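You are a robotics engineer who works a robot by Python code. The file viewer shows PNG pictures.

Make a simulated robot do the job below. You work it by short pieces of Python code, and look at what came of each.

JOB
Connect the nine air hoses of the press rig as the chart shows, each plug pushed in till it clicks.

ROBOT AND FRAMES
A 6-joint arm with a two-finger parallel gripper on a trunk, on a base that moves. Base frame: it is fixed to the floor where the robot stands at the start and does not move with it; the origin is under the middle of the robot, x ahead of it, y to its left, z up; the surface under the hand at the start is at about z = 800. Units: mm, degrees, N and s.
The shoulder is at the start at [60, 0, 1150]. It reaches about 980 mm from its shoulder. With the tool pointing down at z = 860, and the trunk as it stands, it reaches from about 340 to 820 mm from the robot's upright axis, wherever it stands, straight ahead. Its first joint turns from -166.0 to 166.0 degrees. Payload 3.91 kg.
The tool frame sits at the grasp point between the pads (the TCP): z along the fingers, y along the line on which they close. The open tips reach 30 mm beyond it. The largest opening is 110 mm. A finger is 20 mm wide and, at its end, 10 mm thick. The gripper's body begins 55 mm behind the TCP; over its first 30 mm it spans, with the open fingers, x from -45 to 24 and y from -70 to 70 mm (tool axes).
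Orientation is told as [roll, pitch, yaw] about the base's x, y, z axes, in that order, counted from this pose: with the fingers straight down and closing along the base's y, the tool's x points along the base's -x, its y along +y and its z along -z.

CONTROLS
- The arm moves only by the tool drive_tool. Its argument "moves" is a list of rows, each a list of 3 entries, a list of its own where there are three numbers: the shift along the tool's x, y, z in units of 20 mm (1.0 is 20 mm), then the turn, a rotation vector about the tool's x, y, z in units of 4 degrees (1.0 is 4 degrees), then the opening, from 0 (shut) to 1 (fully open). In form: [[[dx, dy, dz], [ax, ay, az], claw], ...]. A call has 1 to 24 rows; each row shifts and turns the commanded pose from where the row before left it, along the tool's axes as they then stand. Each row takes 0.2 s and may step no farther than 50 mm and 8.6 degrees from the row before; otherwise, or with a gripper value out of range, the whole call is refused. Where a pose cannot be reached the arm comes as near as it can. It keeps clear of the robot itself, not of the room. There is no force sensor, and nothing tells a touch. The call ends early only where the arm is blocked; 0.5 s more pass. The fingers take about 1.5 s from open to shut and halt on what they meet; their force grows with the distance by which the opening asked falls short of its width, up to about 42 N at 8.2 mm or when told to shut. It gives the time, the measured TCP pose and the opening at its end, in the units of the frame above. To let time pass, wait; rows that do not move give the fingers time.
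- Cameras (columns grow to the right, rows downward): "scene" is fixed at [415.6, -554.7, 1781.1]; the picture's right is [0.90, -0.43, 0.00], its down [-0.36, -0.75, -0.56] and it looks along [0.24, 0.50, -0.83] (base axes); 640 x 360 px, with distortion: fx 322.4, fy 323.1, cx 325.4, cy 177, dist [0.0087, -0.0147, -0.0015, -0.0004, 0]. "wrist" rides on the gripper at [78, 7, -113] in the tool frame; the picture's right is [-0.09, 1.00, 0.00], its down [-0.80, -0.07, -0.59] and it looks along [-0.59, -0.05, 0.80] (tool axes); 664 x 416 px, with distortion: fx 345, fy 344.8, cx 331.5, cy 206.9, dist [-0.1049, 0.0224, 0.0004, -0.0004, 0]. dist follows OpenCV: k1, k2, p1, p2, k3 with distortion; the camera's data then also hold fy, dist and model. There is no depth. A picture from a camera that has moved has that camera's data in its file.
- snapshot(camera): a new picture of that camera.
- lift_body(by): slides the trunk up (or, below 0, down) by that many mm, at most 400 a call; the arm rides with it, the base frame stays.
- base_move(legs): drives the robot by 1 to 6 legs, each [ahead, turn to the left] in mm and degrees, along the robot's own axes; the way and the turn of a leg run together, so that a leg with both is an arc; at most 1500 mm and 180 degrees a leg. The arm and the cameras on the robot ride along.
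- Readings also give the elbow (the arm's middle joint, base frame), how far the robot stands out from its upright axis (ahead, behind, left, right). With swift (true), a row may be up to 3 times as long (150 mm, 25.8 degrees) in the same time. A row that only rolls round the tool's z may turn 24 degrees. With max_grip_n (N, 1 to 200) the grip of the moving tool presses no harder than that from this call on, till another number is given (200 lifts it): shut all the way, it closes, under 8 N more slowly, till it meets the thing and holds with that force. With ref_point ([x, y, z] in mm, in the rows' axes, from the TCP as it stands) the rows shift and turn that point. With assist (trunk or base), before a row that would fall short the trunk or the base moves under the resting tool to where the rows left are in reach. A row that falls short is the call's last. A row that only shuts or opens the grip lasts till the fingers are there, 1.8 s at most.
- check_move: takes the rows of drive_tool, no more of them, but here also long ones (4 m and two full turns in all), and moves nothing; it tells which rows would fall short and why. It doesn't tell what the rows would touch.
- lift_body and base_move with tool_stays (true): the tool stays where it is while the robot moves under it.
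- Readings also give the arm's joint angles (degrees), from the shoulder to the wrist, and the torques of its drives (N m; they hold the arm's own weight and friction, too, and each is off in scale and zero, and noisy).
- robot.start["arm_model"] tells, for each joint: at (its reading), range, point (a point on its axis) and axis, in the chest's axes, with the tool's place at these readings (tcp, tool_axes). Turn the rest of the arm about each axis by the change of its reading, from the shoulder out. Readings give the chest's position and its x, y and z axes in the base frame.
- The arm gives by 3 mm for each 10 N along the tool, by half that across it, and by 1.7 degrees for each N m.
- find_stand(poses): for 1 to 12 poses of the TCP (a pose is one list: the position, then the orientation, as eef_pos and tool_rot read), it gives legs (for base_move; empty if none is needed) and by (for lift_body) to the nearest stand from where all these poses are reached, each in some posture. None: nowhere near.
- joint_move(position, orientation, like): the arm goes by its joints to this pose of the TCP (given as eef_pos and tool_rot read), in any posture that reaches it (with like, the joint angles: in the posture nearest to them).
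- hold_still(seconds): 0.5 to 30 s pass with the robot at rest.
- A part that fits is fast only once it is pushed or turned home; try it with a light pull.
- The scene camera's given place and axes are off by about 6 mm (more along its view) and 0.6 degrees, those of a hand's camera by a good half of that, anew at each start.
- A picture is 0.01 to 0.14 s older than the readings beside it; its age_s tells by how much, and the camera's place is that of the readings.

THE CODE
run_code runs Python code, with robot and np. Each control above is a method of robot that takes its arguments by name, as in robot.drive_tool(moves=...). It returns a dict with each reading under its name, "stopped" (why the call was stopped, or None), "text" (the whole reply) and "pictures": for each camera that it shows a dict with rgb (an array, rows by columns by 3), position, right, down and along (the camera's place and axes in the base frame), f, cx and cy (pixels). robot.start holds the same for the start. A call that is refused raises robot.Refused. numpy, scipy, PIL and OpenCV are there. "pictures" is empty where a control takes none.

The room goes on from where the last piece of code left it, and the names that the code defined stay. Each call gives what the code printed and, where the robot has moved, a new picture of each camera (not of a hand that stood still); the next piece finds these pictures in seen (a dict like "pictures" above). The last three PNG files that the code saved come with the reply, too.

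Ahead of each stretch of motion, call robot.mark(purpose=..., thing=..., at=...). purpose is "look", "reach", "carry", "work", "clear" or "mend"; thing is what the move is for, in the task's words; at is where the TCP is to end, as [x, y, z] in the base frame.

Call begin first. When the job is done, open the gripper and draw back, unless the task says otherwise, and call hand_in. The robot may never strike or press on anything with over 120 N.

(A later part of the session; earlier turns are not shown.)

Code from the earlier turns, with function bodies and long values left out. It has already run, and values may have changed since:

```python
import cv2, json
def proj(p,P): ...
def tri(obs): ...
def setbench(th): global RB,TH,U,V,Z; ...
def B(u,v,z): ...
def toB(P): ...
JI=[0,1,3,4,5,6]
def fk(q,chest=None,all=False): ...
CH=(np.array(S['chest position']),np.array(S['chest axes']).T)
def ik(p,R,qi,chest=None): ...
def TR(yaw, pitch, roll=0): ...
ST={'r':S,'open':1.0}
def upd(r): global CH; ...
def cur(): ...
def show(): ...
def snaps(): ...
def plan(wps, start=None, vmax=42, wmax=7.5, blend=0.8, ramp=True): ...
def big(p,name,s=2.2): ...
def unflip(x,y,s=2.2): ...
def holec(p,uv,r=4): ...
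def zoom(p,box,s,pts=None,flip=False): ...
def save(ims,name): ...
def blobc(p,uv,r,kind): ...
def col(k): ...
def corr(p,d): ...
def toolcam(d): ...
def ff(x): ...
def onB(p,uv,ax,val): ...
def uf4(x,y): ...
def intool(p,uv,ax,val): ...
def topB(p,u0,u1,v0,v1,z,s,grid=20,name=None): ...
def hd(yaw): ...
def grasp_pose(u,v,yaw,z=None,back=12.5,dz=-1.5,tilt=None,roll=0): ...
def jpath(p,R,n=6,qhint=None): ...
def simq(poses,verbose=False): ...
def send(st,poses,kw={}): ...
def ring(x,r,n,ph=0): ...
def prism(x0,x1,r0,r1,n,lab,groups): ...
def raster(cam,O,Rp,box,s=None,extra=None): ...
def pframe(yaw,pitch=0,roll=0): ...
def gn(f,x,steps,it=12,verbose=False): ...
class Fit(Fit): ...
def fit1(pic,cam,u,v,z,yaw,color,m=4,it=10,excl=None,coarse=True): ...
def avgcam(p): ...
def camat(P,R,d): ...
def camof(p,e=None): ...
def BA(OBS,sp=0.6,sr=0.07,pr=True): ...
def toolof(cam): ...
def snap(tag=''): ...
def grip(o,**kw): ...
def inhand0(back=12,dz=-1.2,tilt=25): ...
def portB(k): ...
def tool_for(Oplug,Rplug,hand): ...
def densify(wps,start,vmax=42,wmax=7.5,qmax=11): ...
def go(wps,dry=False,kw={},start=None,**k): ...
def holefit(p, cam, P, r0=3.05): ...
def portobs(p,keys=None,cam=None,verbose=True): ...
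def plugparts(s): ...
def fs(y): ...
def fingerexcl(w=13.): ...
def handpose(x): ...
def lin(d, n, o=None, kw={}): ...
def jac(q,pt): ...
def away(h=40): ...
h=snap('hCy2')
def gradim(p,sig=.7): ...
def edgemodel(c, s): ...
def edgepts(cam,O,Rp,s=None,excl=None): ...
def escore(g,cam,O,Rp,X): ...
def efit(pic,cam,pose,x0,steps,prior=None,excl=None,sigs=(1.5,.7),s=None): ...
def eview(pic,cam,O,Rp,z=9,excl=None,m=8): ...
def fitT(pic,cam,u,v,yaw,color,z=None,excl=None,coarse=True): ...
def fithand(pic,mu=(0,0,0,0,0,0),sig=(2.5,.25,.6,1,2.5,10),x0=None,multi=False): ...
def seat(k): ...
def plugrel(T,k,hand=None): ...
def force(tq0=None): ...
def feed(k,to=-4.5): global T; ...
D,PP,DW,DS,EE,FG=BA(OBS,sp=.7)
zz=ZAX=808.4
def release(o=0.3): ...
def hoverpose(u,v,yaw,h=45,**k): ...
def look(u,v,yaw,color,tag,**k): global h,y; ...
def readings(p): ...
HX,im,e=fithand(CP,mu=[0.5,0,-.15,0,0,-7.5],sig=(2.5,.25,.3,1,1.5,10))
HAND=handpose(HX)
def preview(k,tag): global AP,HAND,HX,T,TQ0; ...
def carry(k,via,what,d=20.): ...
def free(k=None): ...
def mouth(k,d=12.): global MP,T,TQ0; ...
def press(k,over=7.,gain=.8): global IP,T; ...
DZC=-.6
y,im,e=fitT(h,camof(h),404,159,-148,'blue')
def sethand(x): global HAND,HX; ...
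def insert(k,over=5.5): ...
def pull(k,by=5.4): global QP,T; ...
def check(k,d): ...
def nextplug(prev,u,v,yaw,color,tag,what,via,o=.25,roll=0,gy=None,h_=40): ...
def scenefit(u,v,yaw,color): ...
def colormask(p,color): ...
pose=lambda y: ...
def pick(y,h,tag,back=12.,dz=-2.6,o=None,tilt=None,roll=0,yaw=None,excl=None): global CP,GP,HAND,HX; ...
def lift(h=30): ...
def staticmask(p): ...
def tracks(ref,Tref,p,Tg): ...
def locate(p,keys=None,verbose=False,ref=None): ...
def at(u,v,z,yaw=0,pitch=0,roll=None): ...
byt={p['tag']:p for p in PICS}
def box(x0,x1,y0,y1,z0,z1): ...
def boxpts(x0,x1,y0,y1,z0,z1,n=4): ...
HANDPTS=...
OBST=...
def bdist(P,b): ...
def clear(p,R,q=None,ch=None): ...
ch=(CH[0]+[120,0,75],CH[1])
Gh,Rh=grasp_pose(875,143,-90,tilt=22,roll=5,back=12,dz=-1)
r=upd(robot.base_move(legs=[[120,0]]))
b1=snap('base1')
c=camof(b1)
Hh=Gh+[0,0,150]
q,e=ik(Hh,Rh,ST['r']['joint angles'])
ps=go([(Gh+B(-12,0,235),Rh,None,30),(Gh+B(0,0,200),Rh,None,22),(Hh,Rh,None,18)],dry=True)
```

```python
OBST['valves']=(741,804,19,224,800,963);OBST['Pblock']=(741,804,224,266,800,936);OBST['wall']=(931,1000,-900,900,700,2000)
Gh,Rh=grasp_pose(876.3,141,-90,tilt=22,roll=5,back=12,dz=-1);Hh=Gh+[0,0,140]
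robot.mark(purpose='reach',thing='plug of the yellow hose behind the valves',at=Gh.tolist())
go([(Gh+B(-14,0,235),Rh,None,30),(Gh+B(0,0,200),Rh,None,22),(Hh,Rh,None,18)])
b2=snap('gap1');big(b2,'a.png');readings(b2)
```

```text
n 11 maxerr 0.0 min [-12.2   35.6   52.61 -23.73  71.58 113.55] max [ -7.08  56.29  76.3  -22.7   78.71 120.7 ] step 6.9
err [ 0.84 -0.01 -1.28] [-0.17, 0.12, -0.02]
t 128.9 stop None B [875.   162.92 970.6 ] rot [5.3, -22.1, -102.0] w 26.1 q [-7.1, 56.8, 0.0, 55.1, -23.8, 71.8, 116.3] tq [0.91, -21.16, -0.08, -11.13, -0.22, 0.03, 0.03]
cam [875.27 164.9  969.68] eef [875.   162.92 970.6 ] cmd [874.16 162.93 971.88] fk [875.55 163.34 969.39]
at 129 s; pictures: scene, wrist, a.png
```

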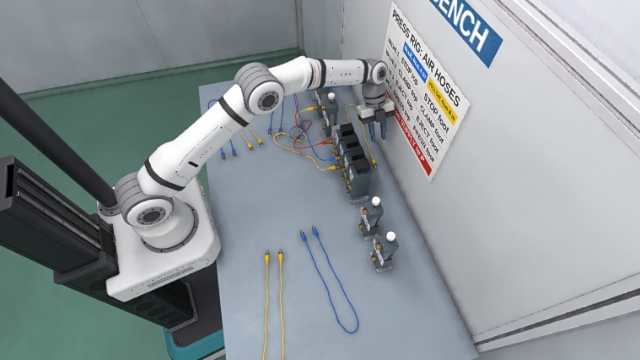

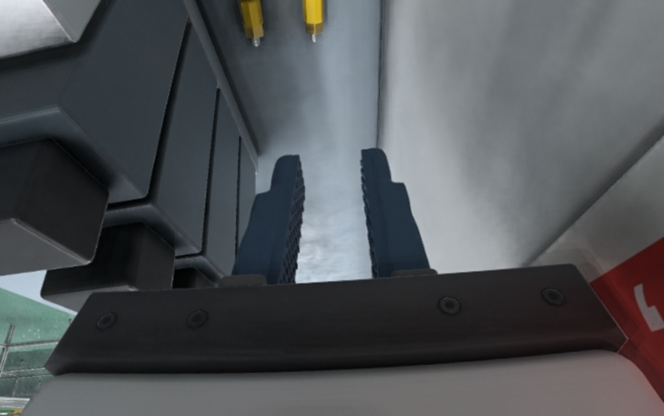

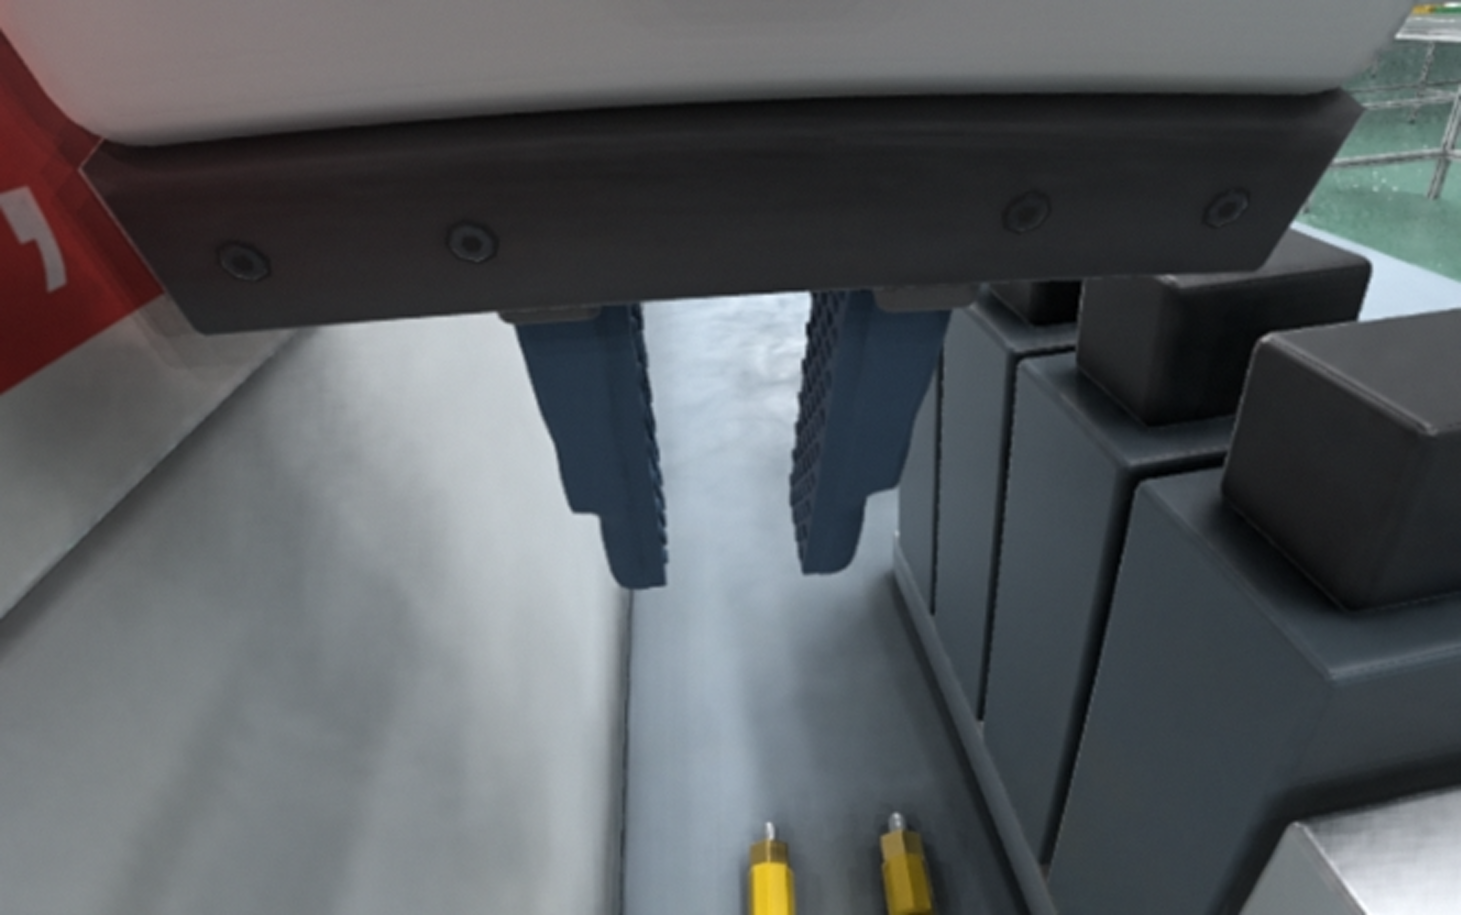

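```python
c2=camof(b2);c1=camof(b1)
for a,b in[((652,815),(1140,483)),((652,675),(1020,362))]:
    X,res=tri([(c1,unflip(*a)),(c2,unflip(*b))]);print(toB(X),res)
print([onB(c2,unflip(*uv),2,962.5) for uv in[(1332,680),(1140,483),(1020,362)]],'chart edge',onB(c2,unflip(10,610),2,1009.5),onB(c2,unflip(290,338),2,1009.5))
print('tips',onB(c2,unflip(769,823),2,zz),onB(c2,unflip(895,813),2,zz))
print(clear(*avgcam(b2)))
```

```text
[804.72 175.05 961.14] [array([-0.1, -0.1]), array([0.1, 0.1])]
[804.37 121.84 960.57] [array([-0.4, -0.4]), array([0.6, 0.6])]
[array([805.37, 222.22, 962.5 ]), array([805.95, 176.88, 962.5 ]), array([806.12, 126.28, 962.5 ])] chart edge [ 931.94  232.43 1009.5 ] [ 931.77  178.25 1009.5 ]
tips [878.47 130.59 808.4 ] [836.96 134.2  808.4 ]
[('white/wall', 6.2), ('rail/wall', 7.7), ('fing/wall', 25.0), ('cam/wall', 32.9), ('rail/sol', 33.1), ('fing/valves', 40.2)]
at 129 s; pictures: none, as the robot has not moved
```

```python
go([(Gh+B(-.4,8,36),Rh,None,16)])
look(879,140,-94,'yellow','Hy1');readings(h);print(clear(*avgcam(h)))
```

```text
n 9 maxerr 0.0 min [ -7.7   56.46  55.1  -25.19  63.67 116.3 ] max [ -7.09  64.07  57.13 -23.77  71.8  120.91] step 1.3
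err [-0.01 -0.31 -0.88] [-0.17, 0.12, -0.02]
t 131.1 stop None B [873.75 170.62 867.  ] rot [5.3, -22.1, -102.0] w 26.1 q [-7.7, 64.2, 0.0, 56.7, -25.3, 63.8, 121.0] tq [1.27, -21.79, -0.02, -10.65, -0.2, -0.03, 0.01]
plug [880.39 141.54 -95.63  -2.01] 1.54
cam [874.35 172.28 866.26] eef [873.75 170.62 867.  ] cmd [873.76 170.93 867.88] fk [874.09 170.61 867.46]
[('white/valves', 6.1), ('white/wall', 7.1), ('rail/wall', 8.5), ('white/Pblock', 8.6), ('rail/valves', 10.8), ('rail/Pblock', 12.5)]
at 131 s; pictures: scene, wrist, b.png, a.png
```

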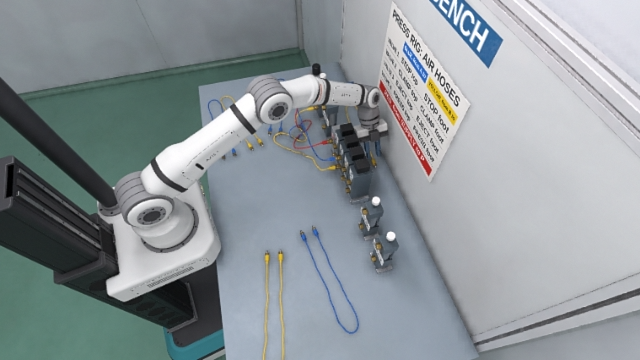

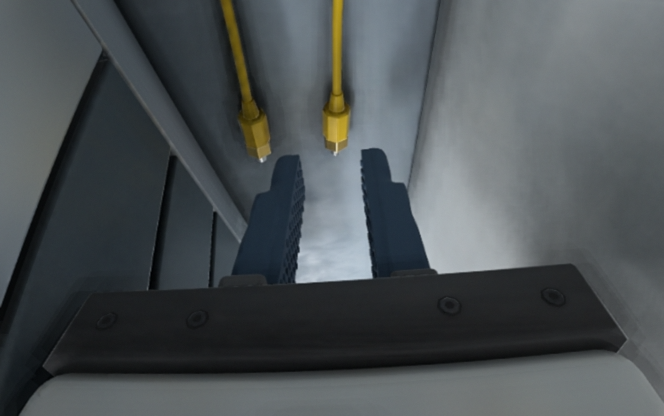

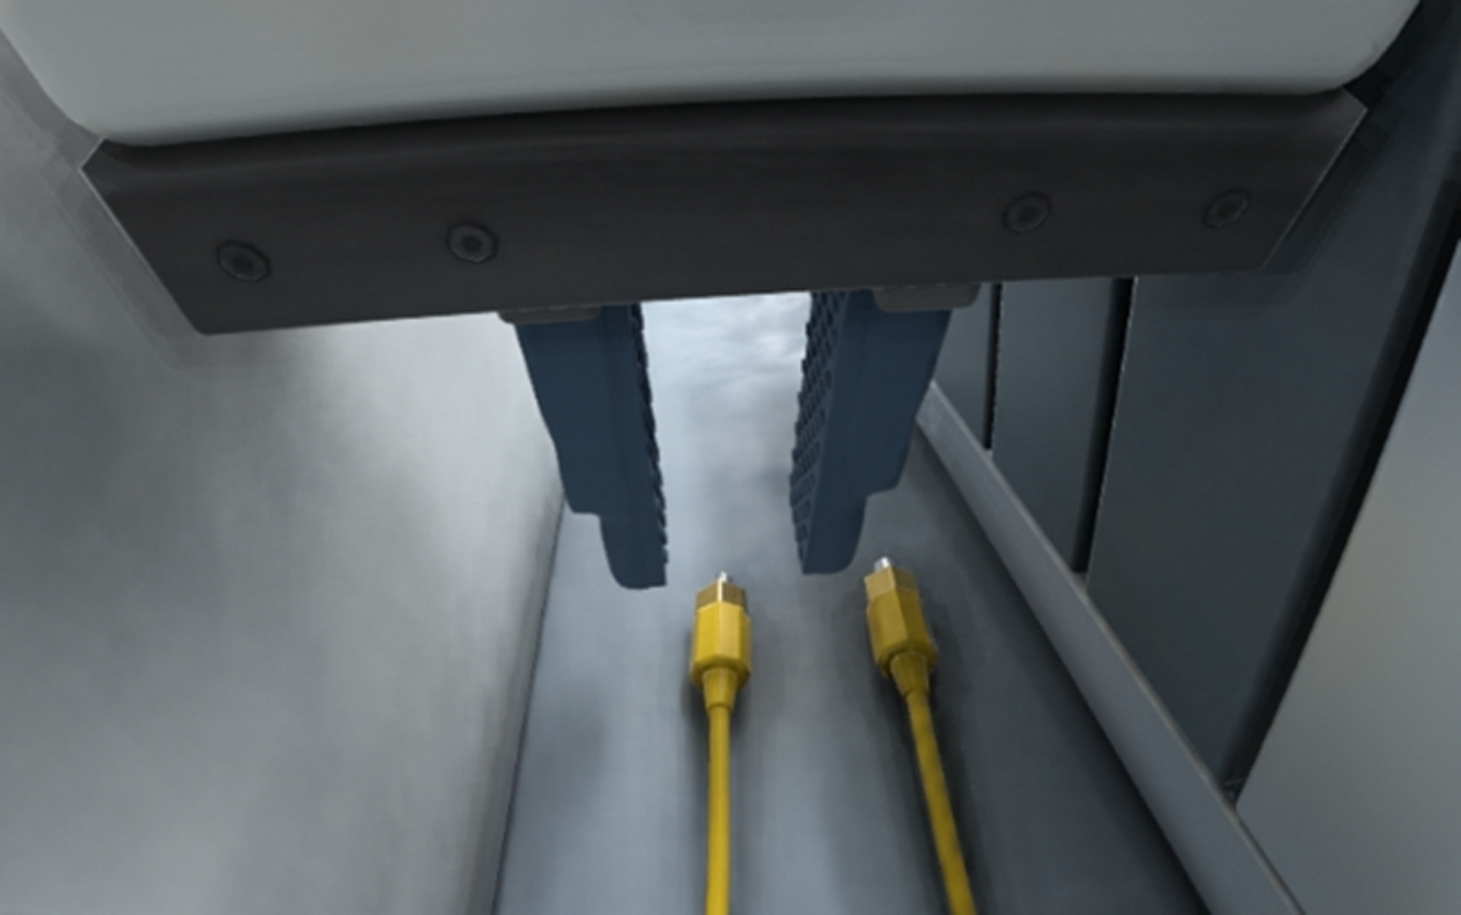

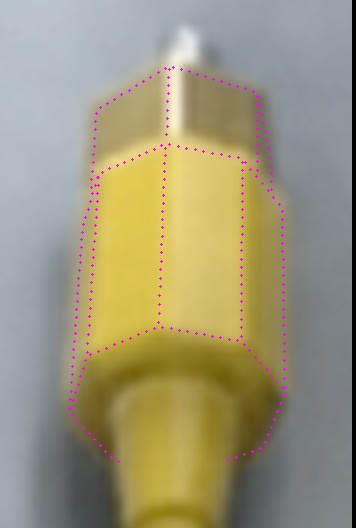

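```python
def pick(y,h,tag,back=12.,dz=-2.6,o=None,tilt=25,roll=0,yaw=None,side=0):
    global HAND,HX,GP,CP
    tq=ST['r']['joint torques'];yaw=y[2] if yaw is None else yaw;pit=y[4] if len(y)>4 else 0
    st=avgcam(h);c0=B(y[0],y[1],0)-15*hd(y[2])+15*hd(yaw)+side*hd(yaw+90);c0=toB(c0);dE=(25-tilt)*.15-abs(roll)*.15
    G,R=grasp_pose(c0[0],c0[1],yaw,back=back,dz=dz-dE,tilt=tilt,roll=roll);GP=(G,R);print(clear(G,R))
    a=G-16*R[:,2]
    if side: a=a-U*((a-G)@U)
    st,poses=plan([(a,R,o,16),(G,R,None,8)],start=st,blend=.5)
    if o is not None: poses=[(p,R_,o) for p,R_,_ in poses]
    e,ms=simq(poses);assert e<1
    send(st,poses+[poses[-1],(G,R,0.)])
    CP=snap('c'+tag);readings(CP);print('dtq',np.array(ST['r']['joint torques'])-tq)
    x,im,e=fithand(CP,mu=[back-12+.8,0,-1.2-DZC+dE+(25-tilt)*.21,0,pit+25-tilt,y[3]-roll],sig=(2.5,.15,.3,1. if not side else 4,1.5 if pit==0 else 4,10),multi=bool(side));print('hand',x,round(e,2));sethand(x)
    save([im],'b.png')
    w=ST['r']['gripper_width'];assert 11.3<w<13.6 and e>1.2,'check the grasp'
    return im
im=pick(y,h,'Hy1',tilt=22,roll=5,yaw=-90.5,side=-4.2,o=.31)
save([im,zoom(CP,(290,110,375,225),6)[::-1,::-1]],'b.png')
```

```text
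[('white/wall', 5.0), ('rail/wall', 6.6), ('white/valves', 7.3), ('white/Pblock', 9.2), ('rail/valves', 12.4), ('rail/Pblock', 17.1)]
n 5 maxerr 0.0 min [ -7.7   64.2   55.92 -25.78  61.3  121.  ] max [ -7.08  67.44  56.7  -25.26  63.8  122.05] step 1.3
err [0.05 1.1  1.72] [0.03, 0.08, -0.02]
t 132.9 stop None B [875.63 164.55 832.3 ] rot [5.3, -21.9, -102.5] w 12.0 q [-7.1, 67.6, 0.0, 55.6, -25.6, 61.8, 121.8] tq [1.99, -19.63, 0.13, -9.57, -0.42, -0.66, 0.11]
cam [875.03 164.75 832.99] eef [875.63 164.55 832.3 ] cmd [875.58 163.45 830.58] fk [875.94 164.27 831.04]
dtq [ 0.72  2.16  0.15  1.08 -0.22 -0.63  0.1 ]
hand [ 2.01 -0.   -0.15  0.52  3.66 61.82] 1.47
at 133 s; pictures: scene, wrist, b.png
```

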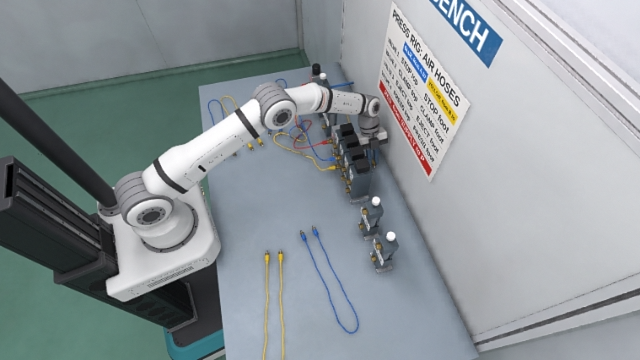

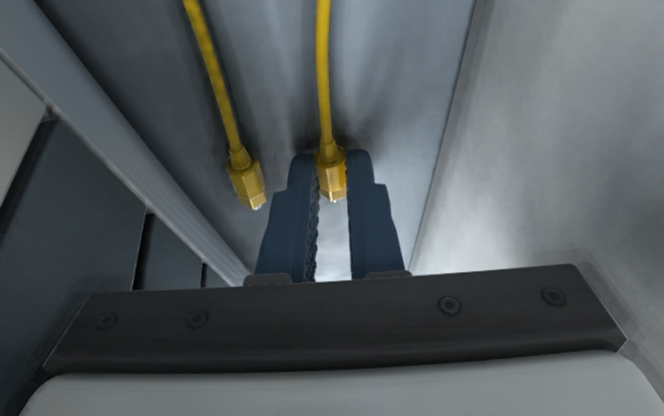

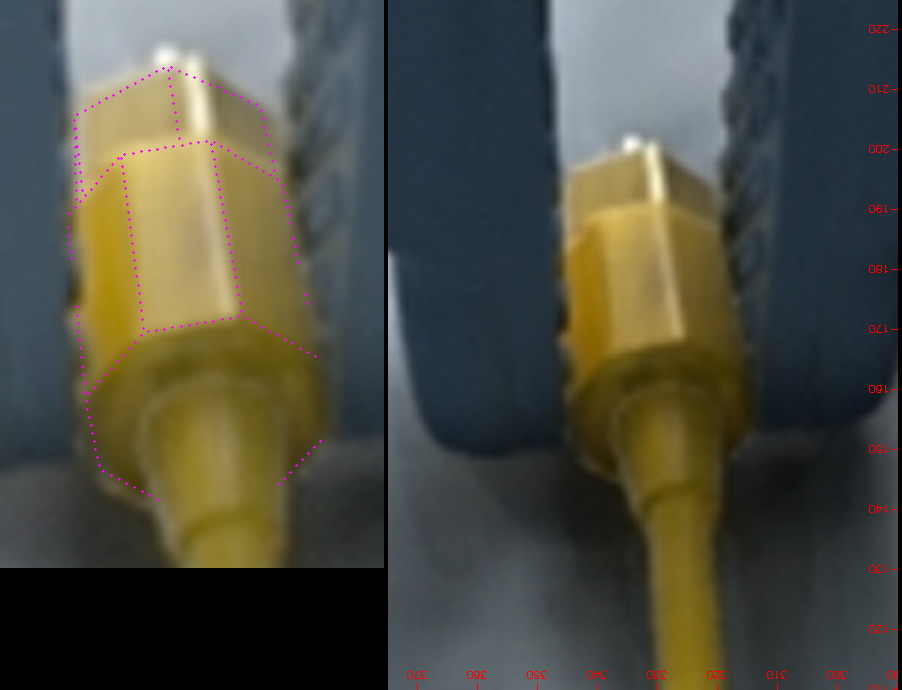

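```python
x,im,e=fithand(CP,mu=[1.5,0,-.3,0,3,15],sig=(2.5,.15,.3,2,1.5,6));print(x,e);sethand(x);save([im],'b.png')
HANDPTS['tips']=boxpts(-10,10,-18,18,0,30);HANDPTS['plug']=np.array([HAND[0]+HAND[1][:,0]*t for t in(-30,-15,0,9)])
OBST['STl']=(735,745,D['vST']-38,D['vST']+38,885,925)
def atr(u,v,z,yaw,roll=0): return at(u,v,z,yaw,0,roll)
wp=[(GP[0]+B(-1,0,30),GP[1],None,14),(*atr(876.5,100,930,-90.5,5),None,22),(*atr(872,10,975,-90.5,5),None,28),(*atr(850,-35,970,-90,4),None,25),(*atr(700,-35,965,-90),None,28),(*atr(620,-20,950,-75),None,28)]
ps=go(wp,dry=True);q=ST['r']['joint angles']
for p_,R_,_ in ps:
    q,e=ik(p_,R_,q);print(toB(p_),clear(p_,R_,q)[:3])
```

```text
[ 2.23 -0.07 -0.13  0.47  4.01 15.73] 1.4670305347959323
n 24 maxerr 0.0 min [ -7.1   19.15  55.6  -34.46  38.67 105.77] max [  7.16  67.6  123.95 -23.63  66.38 121.92] step 6.3
[875.5  163.45 832.94] [('white/wall', 5.1), ('j6/wall', 5.5), ('rail/wall', 6.6)]
[875.21 163.42 841.69] [('white/wall', 5.4), ('j6/wall', 5.8), ('white/valves', 6.9)]
[874.83 162.64 855.07] [('white/wall', 5.8), ('j6/wall', 6.1), ('white/valves', 6.5)]
[874.61 158.04 872.45] [('white/wall', 6.0), ('j6/wall', 6.4), ('white/valves', 7.1)]
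[874.57 150.45 891.34] [('white/wall', 6.1), ('j6/wall', 6.4), ('rail/wall', 7.6)]
[874.57 142.33 910.63] [('white/wall', 6.1), ('j6/wall', 6.5), ('rail/wall', 7.6)]
[874.55 133.61 930.87] [('white/wall', 6.1), ('j6/wall', 6.5), ('rail/wall', 7.6)]
[874.36 122.93 948.97] [('white/wall', 6.4), ('j6/wall', 6.8), ('rail/wall', 7.9)]
[873.58 104.66 963.5 ] [('white/wall', 7.1), ('j6/wall', 7.5), ('rail/wall', 8.6)]
[872.38  80.24 976.33] [('white/wall', 8.3), ('j6/wall', 8.7), ('rail/wall', 9.8)]
[870.97  56.49 987.91] [('white/wall', 9.7), ('j6/wall', 10.1), ('rail/wall', 11.2)]
[867.31  33.35 995.97] [('white/wall', 13.3), ('j6/wall', 13.4), ('rail/wall', 14.8)]
[858.24  10.74 996.81] [('j6/wall', 21.4), ('white/wall', 22.1), ('rail/wall', 23.7)]
[844.07  -5.41 995.02] [('fing/sol', 30.0), ('fing/valves', 31.7), ('tips/valves', 33.6)]
[820.2  -10.86 993.71] [('fing/sol', 26.9), ('tips/valves', 28.7), ('tips/sol', 29.1)]
[793.84 -11.23 992.8 ] [('plug/valves', 24.5), ('fing/sol', 26.8), ('tips/sol', 27.9)]
[767.2  -11.24 991.91] [('plug/valves', 24.4), ('fing/sol', 26.9), ('tips/sol', 27.9)]
[739.16 -11.22 990.96] [('plug/valves', 24.3), ('fing/sol', 26.6), ('tips/sol', 27.9)]
[712.59 -10.82 989.74] [('fing/sol', 26.0), ('tips/valves', 29.6), ('fing/valves', 30.9)]
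[686.31  -8.62 986.98] [('fing/valves', 35.8), ('fing/sol', 38.7), ('tips/valves', 43.9)]
[658.99  -4.47 982.52] [('fing/valves', 55.7), ('rail/sol', 57.7), ('fing/sol', 62.6)]
[634.24  -0.4  978.22] [('fing/valves', 78.9), ('rail/sol', 79.4), ('fing/sol', 86.7)]
[617.96   2.28 975.39] [('rail/sol', 93.6), ('fing/valves', 93.9), ('rail/valves', 100.5)]
[613.85   2.95 974.67] [('rail/sol', 97.1), ('fing/valves', 97.5), ('rail/valves', 104.1)]
at 133 s; pictures: b.png
```

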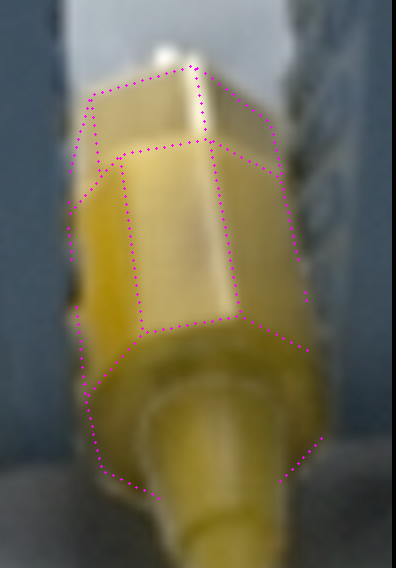

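```python
wp=[(GP[0]+B(-1.5,0,30),GP[1],None,14),(*atr(875.5,90,905,-90.5,5),None,22),(*atr(874,-5,942,-90.5,5),None,28),(*atr(860,-40,942,-91,4),None,22),(*atr(790,-40,940,-104),None,25),(*atr(700,-38,938,-112),None,28),(*atr(620,-25,915,-112),None,28)]
ps=go(wp,dry=True);q=ST['r']['joint angles'];cl=[]
for p_,R_,_ in ps:
    q,e=ik(p_,R_,q);cl.append(clear(p_,R_,q)[0])
print(cl)
assert min(c_[1] for c_ in cl)>4.5 and min(c_[1] for c_ in cl[14:])>10
robot.mark(purpose='carry',thing='yellow hose out from behind the valves',at=wp[-1][0].tolist())
go(wp)
k1=snap('pullout1');big(k1,'a.png')
s=snaps();save([zoom(s,(270,80,420,260),6)],'c.png')
```

```text
n 23 maxerr 0.0 min [ -7.1   29.17  55.6  -25.73  49.22 107.37] max [  7.88  67.6  114.03 -22.65  63.56 134.67] step 5.8
[('white/wall', 5.2), ('white/wall', 5.6), ('white/valves', 6.1), ('white/valves', 6.4), ('white/wall', 6.8), ('white/wall', 6.9), ('white/wall', 7.1), ('white/wall', 7.4), ('white/wall', 7.8), ('white/wall', 8.3), ('white/wall', 9.9), ('j6/wall', 14.1), ('rail/sol', 19.5), ('rail/sol', 19.4), ('fing/sol', 16.0), ('fing/sol', 14.4), ('plug/STl', 17.0), ('rail/sol', 19.9), ('rail/sol', 23.5), ('cam/sol', 18.5), ('cam/sol', 28.4), ('cam/sol', 42.6), ('cam/sol', 46.5)]
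n 23 maxerr 0.0 min [ -7.1   29.17  55.6  -25.73  49.22 107.37] max [  7.88  67.6  114.03 -22.65  63.56 134.67] step 5.8
err [-2.32  3.17 -1.17] [0.13, 0.03, -0.14]
t 138.0 stop None B [626.58   0.21 938.5 ] rot [-0.1, -20.9, -122.1] w 11.9 q [5.8, 29.3, 0.0, 114.2, -25.1, 49.1, 135.0] tq [1.1, -13.31, -0.2, -8.83, 0.05, 0.39, 0.0]
at 138 s; pictures: scene, wrist, a.png, c.png
```

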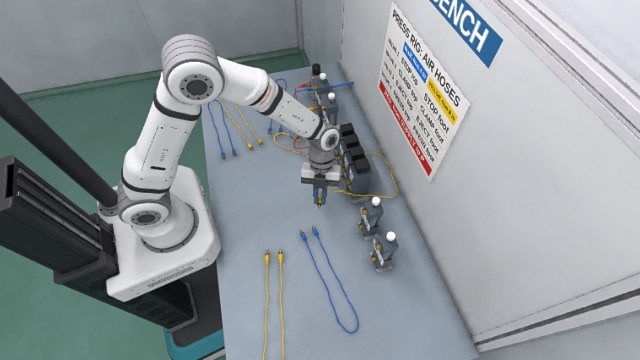

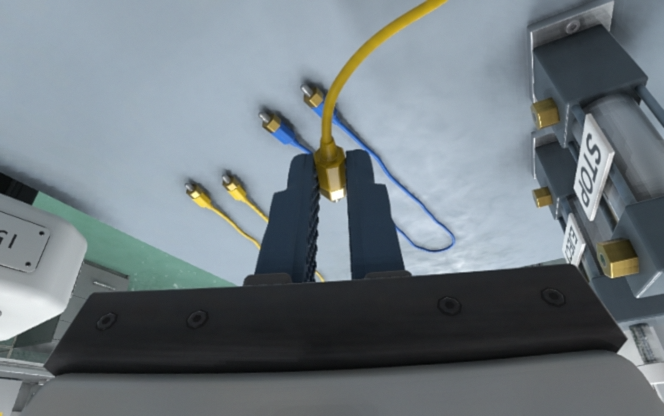

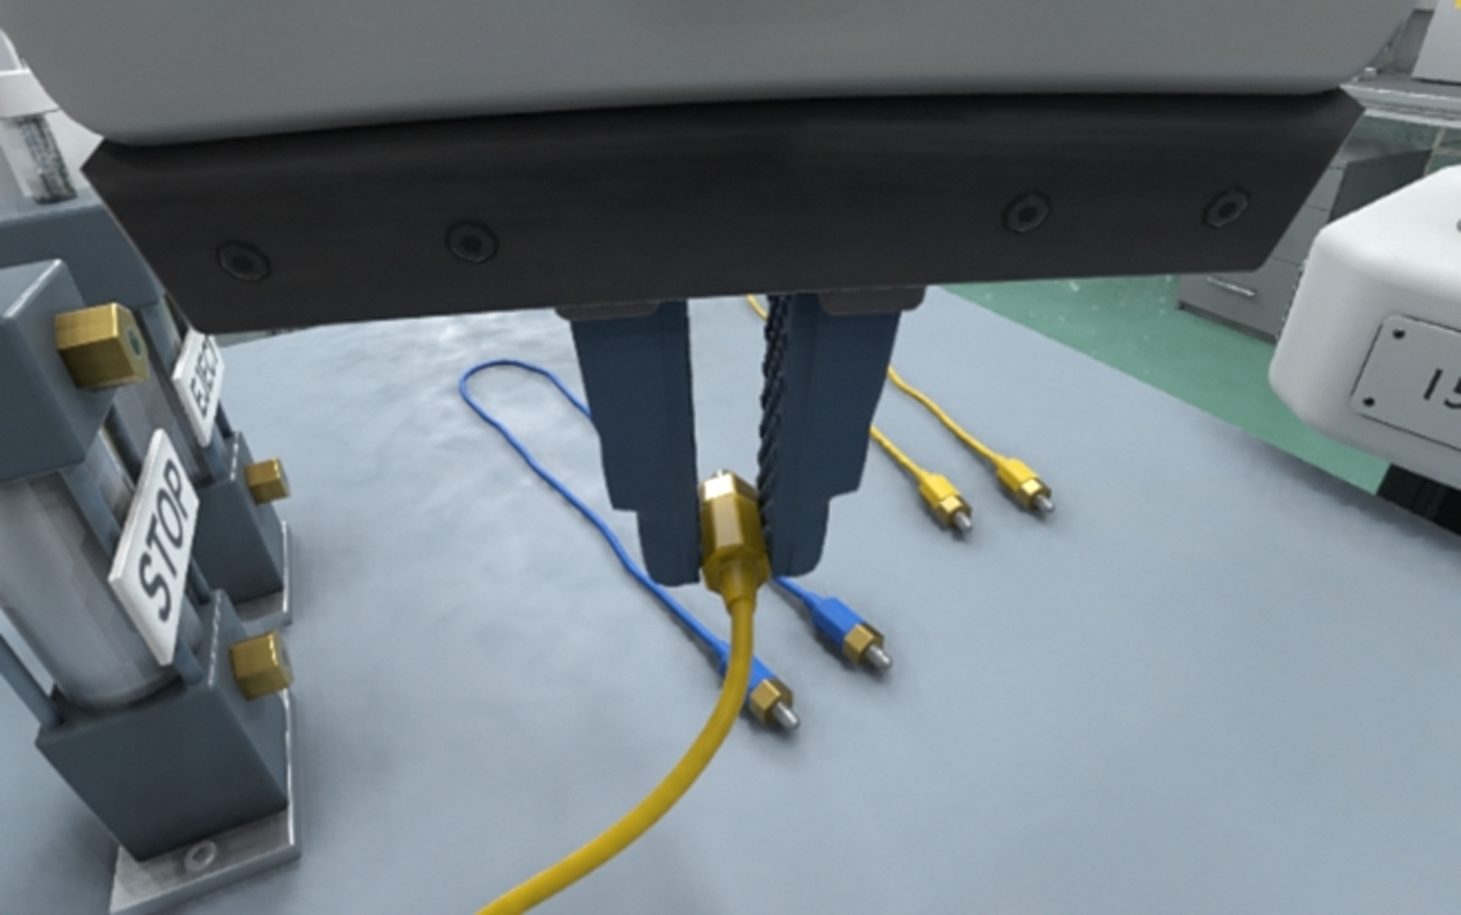

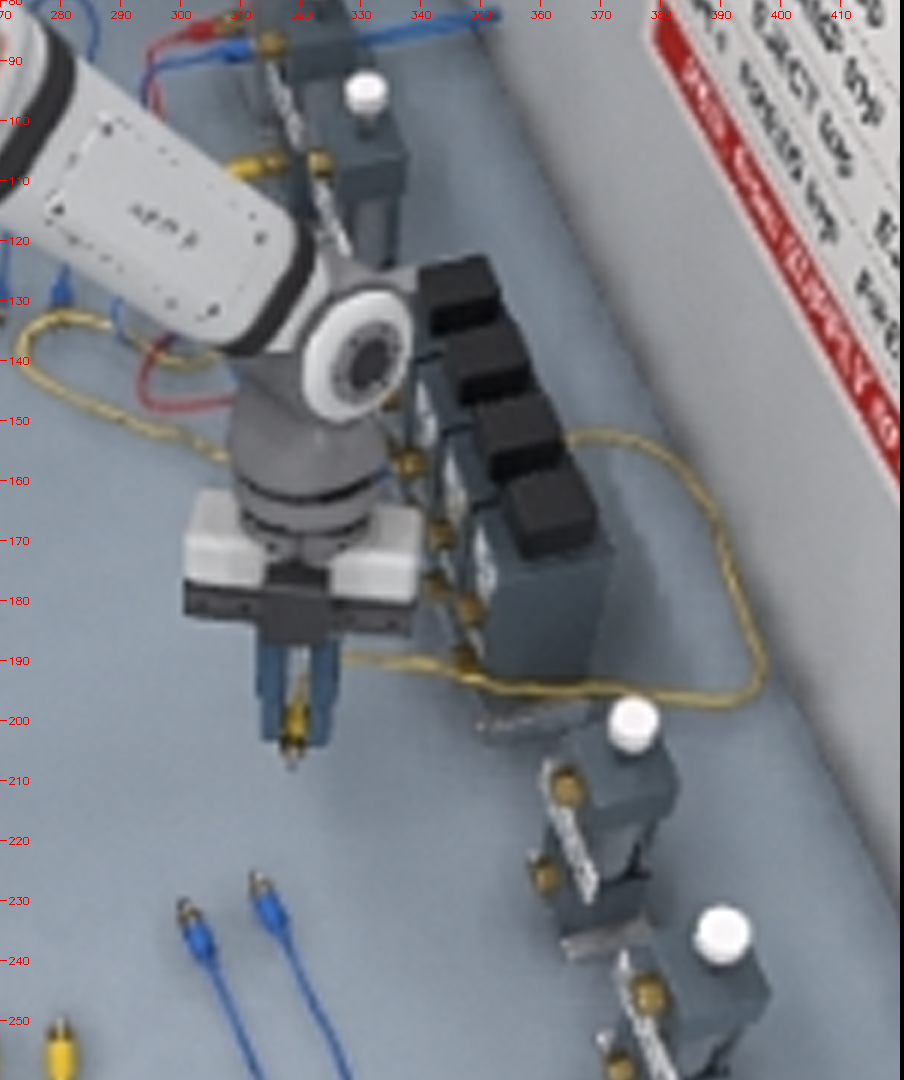

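```python
robot.mark(purpose='carry',thing='yellow hose out from behind the valves',at=at(420,0,1130,-80)[0].tolist())
r=upd(robot.base_move(legs=[[-120,0]]));print(r['stopped'],r['robot x, y, heading']);ST['cmd']=None;show()
k2=snap('pullout2');ST['cmd']=avgcam(k2)
go([(*atr(455,-25,1010,-100),None,30),(*atr(420,0,1130,-80),None,30)])
s=snaps();save([zoom(s,(250,80,420,260),6)],'c.png')
```

```text
None [-4.0, 0.0, -0.0]
t 139.5 stop None B [503.2  -22.77 939.9 ] rot [-0.1, -20.9, -122.0] w 11.9 q [5.8, 29.3, 0.0, 114.2, -25.1, 49.1, 135.0] tq [1.08, -13.7, 0.13, -8.26, -0.11, 0.17, 0.06]
n 11 maxerr 0.0 min [ -3.69  -3.88 114.2  -25.11  49.1  103.45] max [  5.8   29.3  121.5  -22.91  66.7  135.  ] step 4.5
err [ 1.24 -0.22  1.13] [-0.11, 0.0, -0.1]
t 142.2 stop None B [ 417.11   23.18 1155.8 ] rot [0.0, -21.1, -90.1] w 11.9 q [-3.8, -3.7, 0.0, 120.3, -23.0, 66.8, 103.8] tq [1.18, -6.84, -0.08, -11.07, -0.18, 0.09, -0.01]
at 142 s; pictures: scene, wrist, c.png
```

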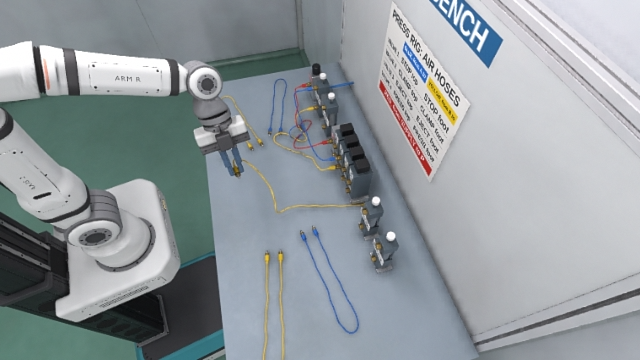

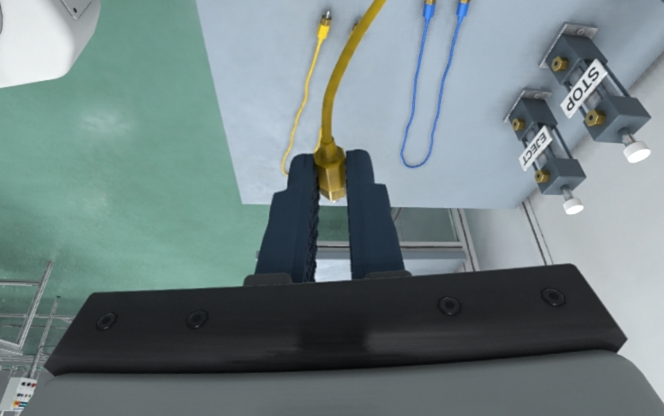

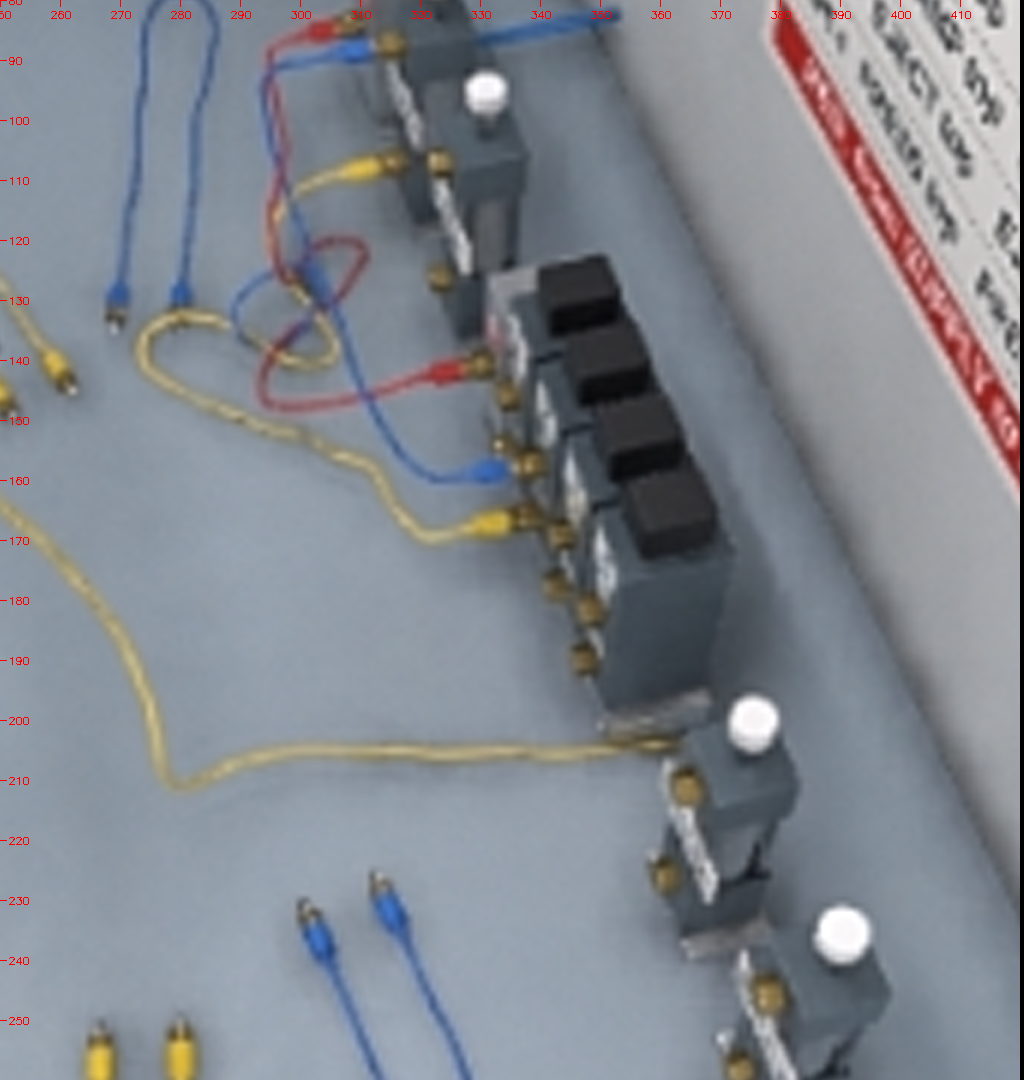

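```python
go([(*atr(405,100,1300,-50),None,32)])
s=corr(snaps(),DS);topB(s,250,940,-500,750,806,1.15,50,'c.png');
k3=snap('pullout3');big(k3,'a.png')
```

```text
n 9 maxerr 0.0 min [-19.61 -10.94 100.58 -23.    66.8   80.18] max [ -3.8   -3.7  120.3  -20.68  86.61 103.8 ] step 3.7
err [ 0.33  0.84 -1.27] [-0.27, 0.06, -0.17]
t 144.9 stop None B [ 390.05  119.04 1323.4 ] rot [-0.2, -21.2, -60.1] w 11.9 q [-20.1, -10.7, 0.0, 100.3, -21.0, 87.1, 80.7] tq [0.79, -4.68, -0.06, -12.24, -0.36, -0.04, 0.06]
at 146 s; pictures: scene, wrist, c.png, a.png
```

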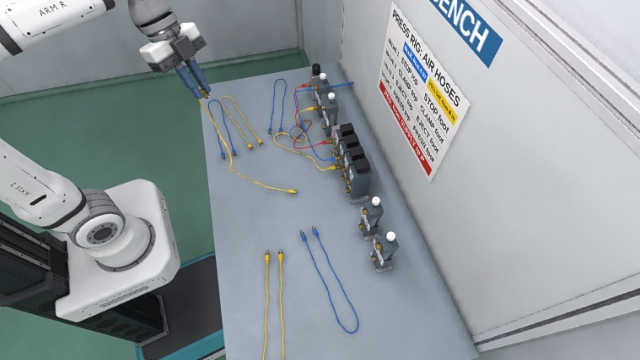

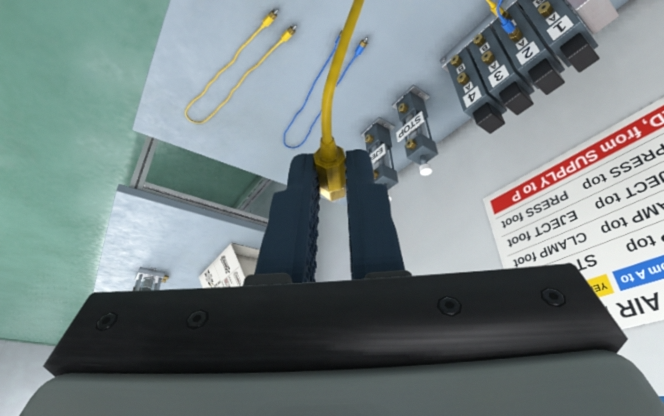

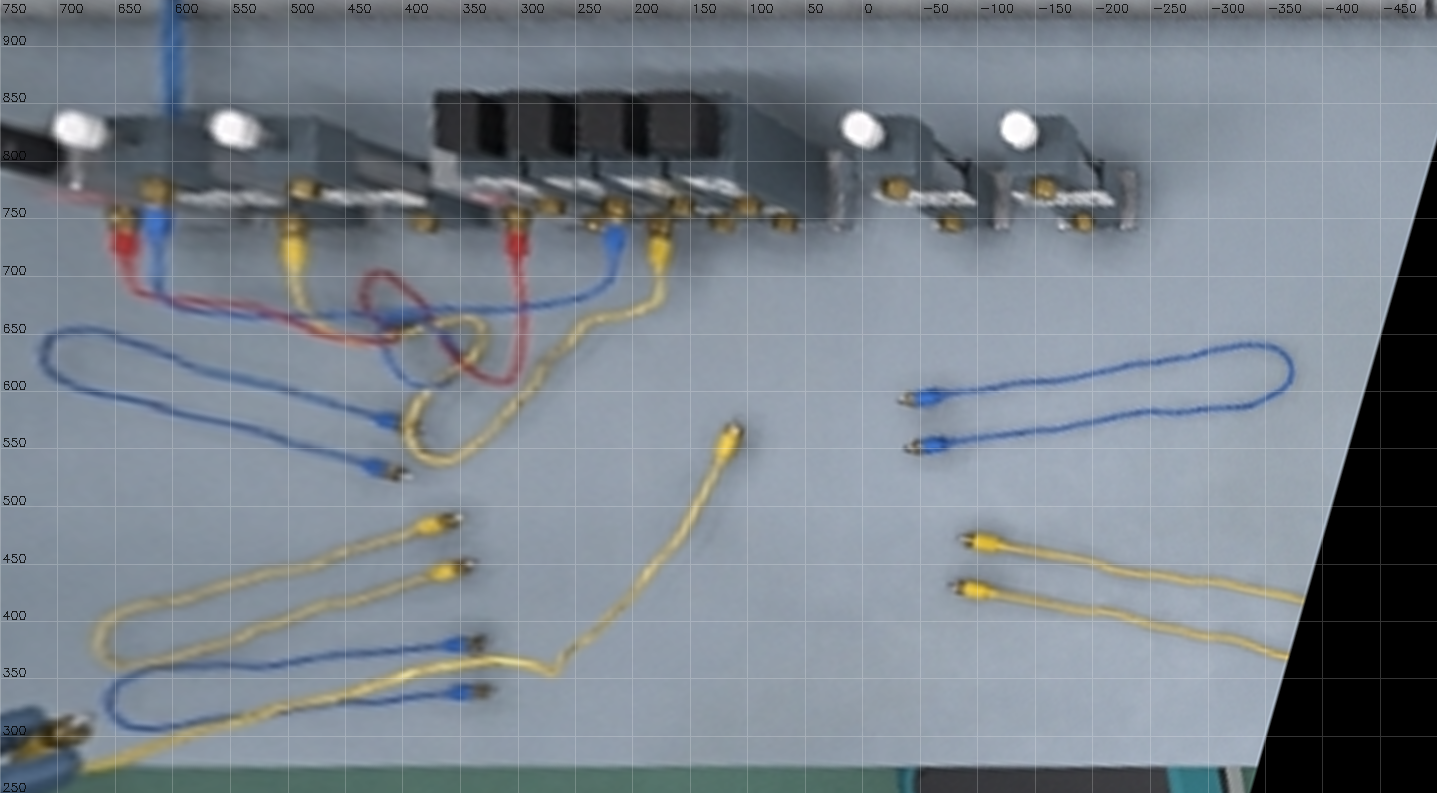

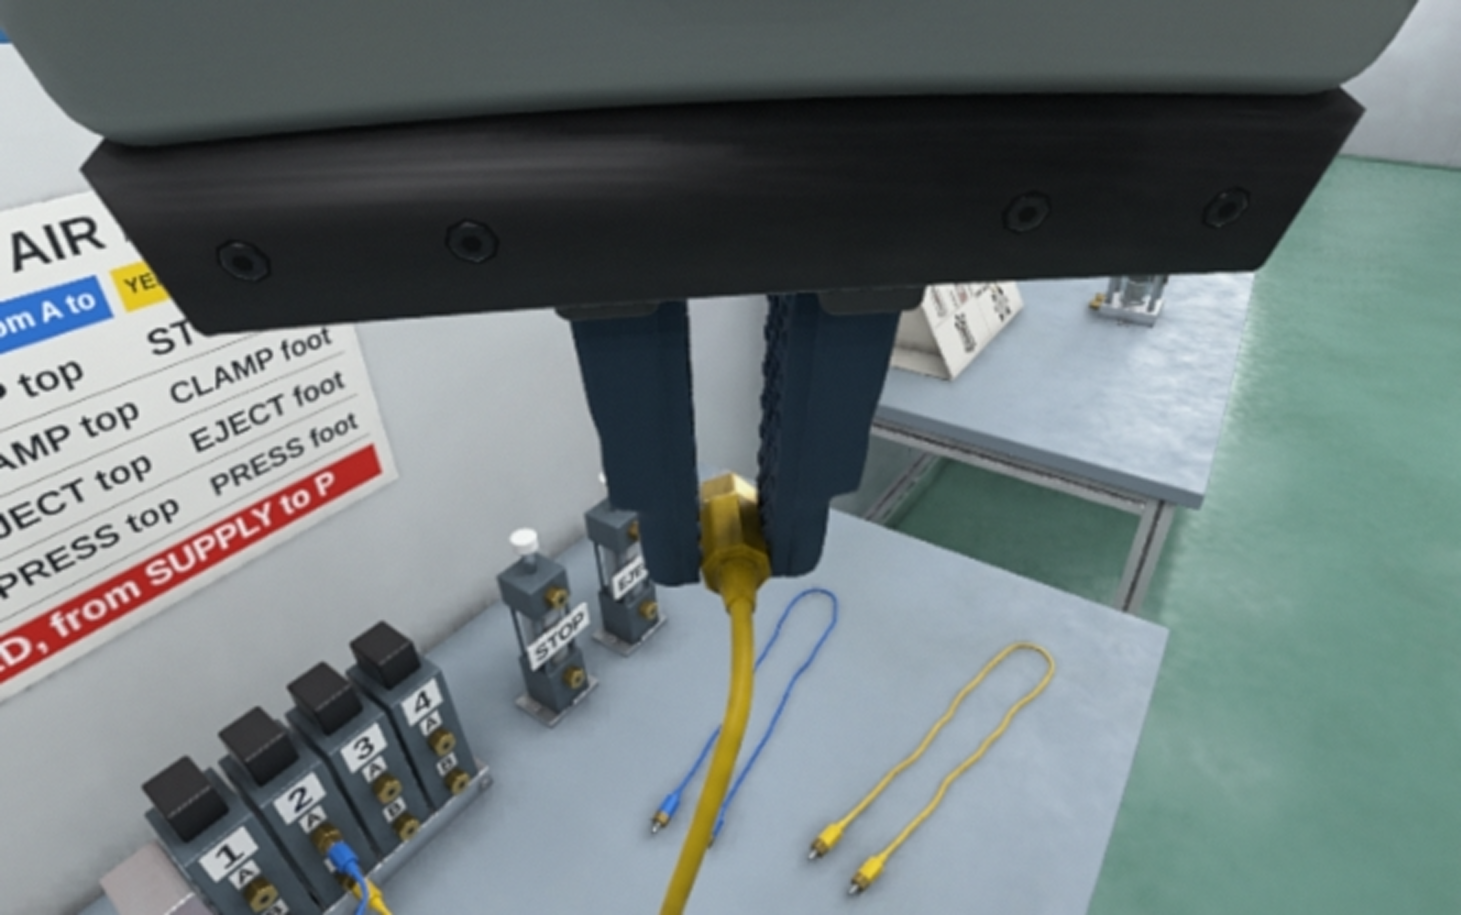

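```python
s=corr(snaps(),DS);cb=camof(b1)
mb=colormask(b1,'blue');
def strand(uvs,cam,mask):
    dt=cv2.distanceTransform(mask.astype(np.uint8),cv2.DIST_L2,3)
    for uv in uvs:
        zs=np.arange(805,960,1.);P=np.array([B(*onB(s,uv,2,z)) for z in zs]);q=proj(cam,P)
        ok=(q[:,0]>0)&(q[:,0]<663)&(q[:,1]>0)&(q[:,1]<415);val=np.zeros(len(zs));val[ok]=dt[q[ok,1].astype(int),q[ok,0].astype(int)]
        i=val.argmax();print(uv,toB(P[i]) if val[i]>0 else None)
strand([(326,159.5),(321,159.5),(317,157),(314,152),(311.5,147)],cb,mb)
im=zoom(s,(265,105,350,180),12);save([im],'c.png')
cT2=camof(byt['preCLt']);strand([(311.5,147),(309.5,141),(307,135),(304.5,130)],cT2,colormask(byt['preCLt'],'blue'))
```

```text
(326, 159.5) [690.04 148.82 902.  ]
(321, 159.5) [674.41 156.29 898.  ]
(317, 157) [665.32 175.44 891.  ]
(314, 152) None
(311.5, 147) None
(311.5, 147) None
(309.5, 141) None
(307, 135) None
(304.5, 130) [652.8  303.96 895.  ]
at 146 s; pictures: c.png
```

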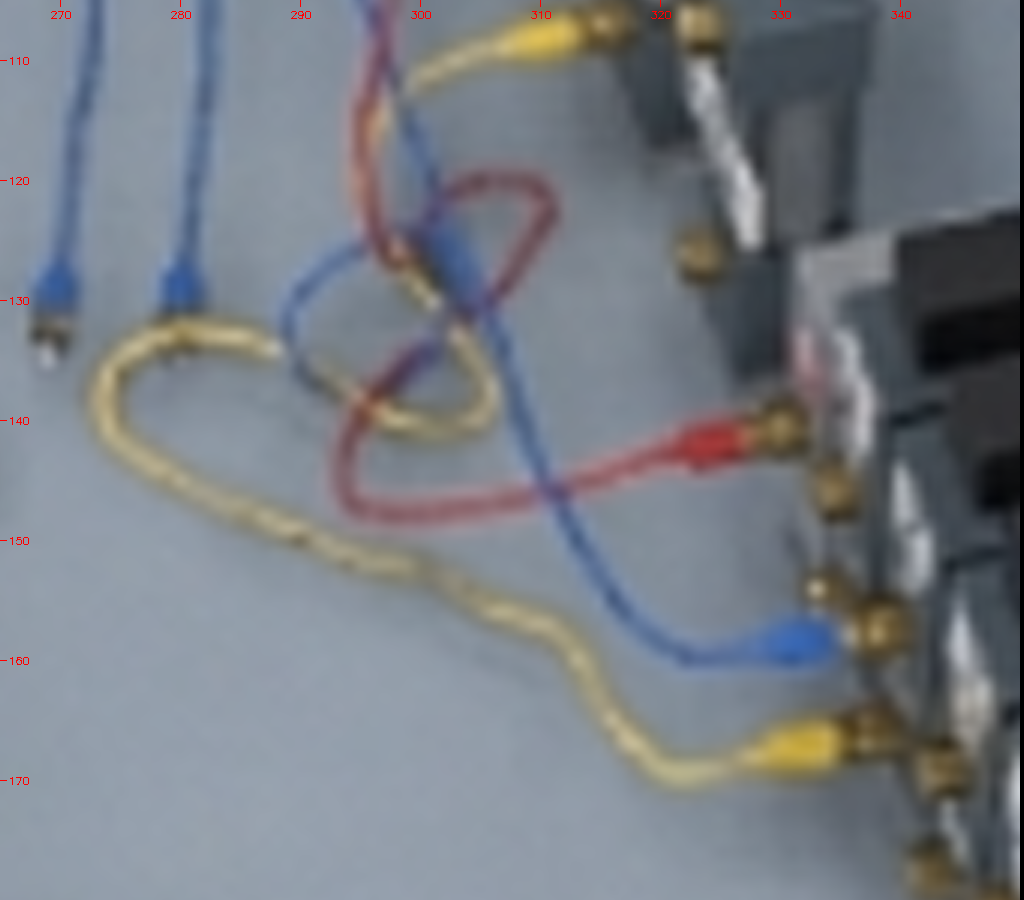

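```python
def carry(k,via,what,d=20.,steep=None,lifted=False):
    sb=seat(k);pre=at(sb[0]-d,sb[1],sb[2])
    robot.mark(purpose='carry',thing=what,at=pre[0].tolist())
    if steep: end=[(*at(sb[0]-d-steep[0],sb[1],sb[2]+steep[1]),None,25),(*at(sb[0]-d-4,sb[1],sb[2]+5),None,18),(*pre,None,8)]
    else: end=[(*at(sb[0]-50,sb[1],sb[2]+1),None),(*pre,None,14)]
    go(([] if lifted else [lift()])+[(*at(*v),None) for v in via]+end)
    return preview(k,'pre'+k)
sb=seat('1B')
robot.mark(purpose='carry',thing='yellow hose plug to valve 1 port B',at=at(sb[0]-20,sb[1],sb[2])[0].tolist())
r=upd(robot.lift_body(by=-75));ST['cmd']=(ST['cmd'][0]+[0,0,-75],ST['cmd'][1]);show()
x=carry('1B',[(440,195,1070,-15),(550,215,975,0),(650,202,945,0)],'yellow hose plug to valve 1 port B',steep=(17,72),lifted=True);big(AP,'b.png')
```

```text
t 147.0 stop None B [ 390.08  119.45 1249.9 ] rot [-0.2, -21.3, -60.1] w 11.9 q [-20.0, -10.8, 0.0, 100.2, -21.0, 87.1, 80.6] tq [0.89, -4.57, -0.12, -11.75, -0.35, -0.26, 0.07]
n 20 maxerr 0.0 min [-24.86 -10.8   90.54 -21.    29.79  27.71] max [ -8.62  40.36 117.68 -11.72  87.1   80.6 ] step 7.0
err [-1.11 -0.54  0.05] [0.11, 0.07, 0.14]
t 151.4 stop None B [687.95 198.68 874.2 ] rot [0.1, -20.9, -9.9] w 11.9 q [-8.6, 40.3, 0.0, 90.8, -12.9, 29.6, 28.6] tq [0.36, -17.04, -0.05, -10.11, 0.12, -0.56, 0.09]
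PRf [603.18 192.61] [-1.11  1.75] [  3.     0.72 187.  ] True
1B [336.23 212.2 ] [-0.8   1.68] [  2.96   0.77 128.  ] True
3B [151.02 225.49] [-0.81  1.57] [  2.98   0.86 201.  ] True
4B [ 70.73 231.17] [-0.74  1.48] [  2.93   0.9  196.  ] True
locate ['PRf', '1B', '3B', '4B'] tracks 0 shift [-0.54  0.48 -0.68] [0.02 0.   0.05] res med/max [0.04 0.07]
cam [687.14 199.54 873.64] eef [687.95 198.68 874.2 ] cmd [689.06 199.22 874.15] fk [687.78 199.39 873.15]
hand now [ 2.09 -0.17 -0.02  0.33  4.3  13.25] was [ 2.23  0.   -0.13  0.    4.01 15.73] 1.4
plug-seat [-21.6    0.51  -0.88] yaw 0.16 pitch -0.12
at 153 s; pictures: scene, wrist, a.png, c.png, b.png
```

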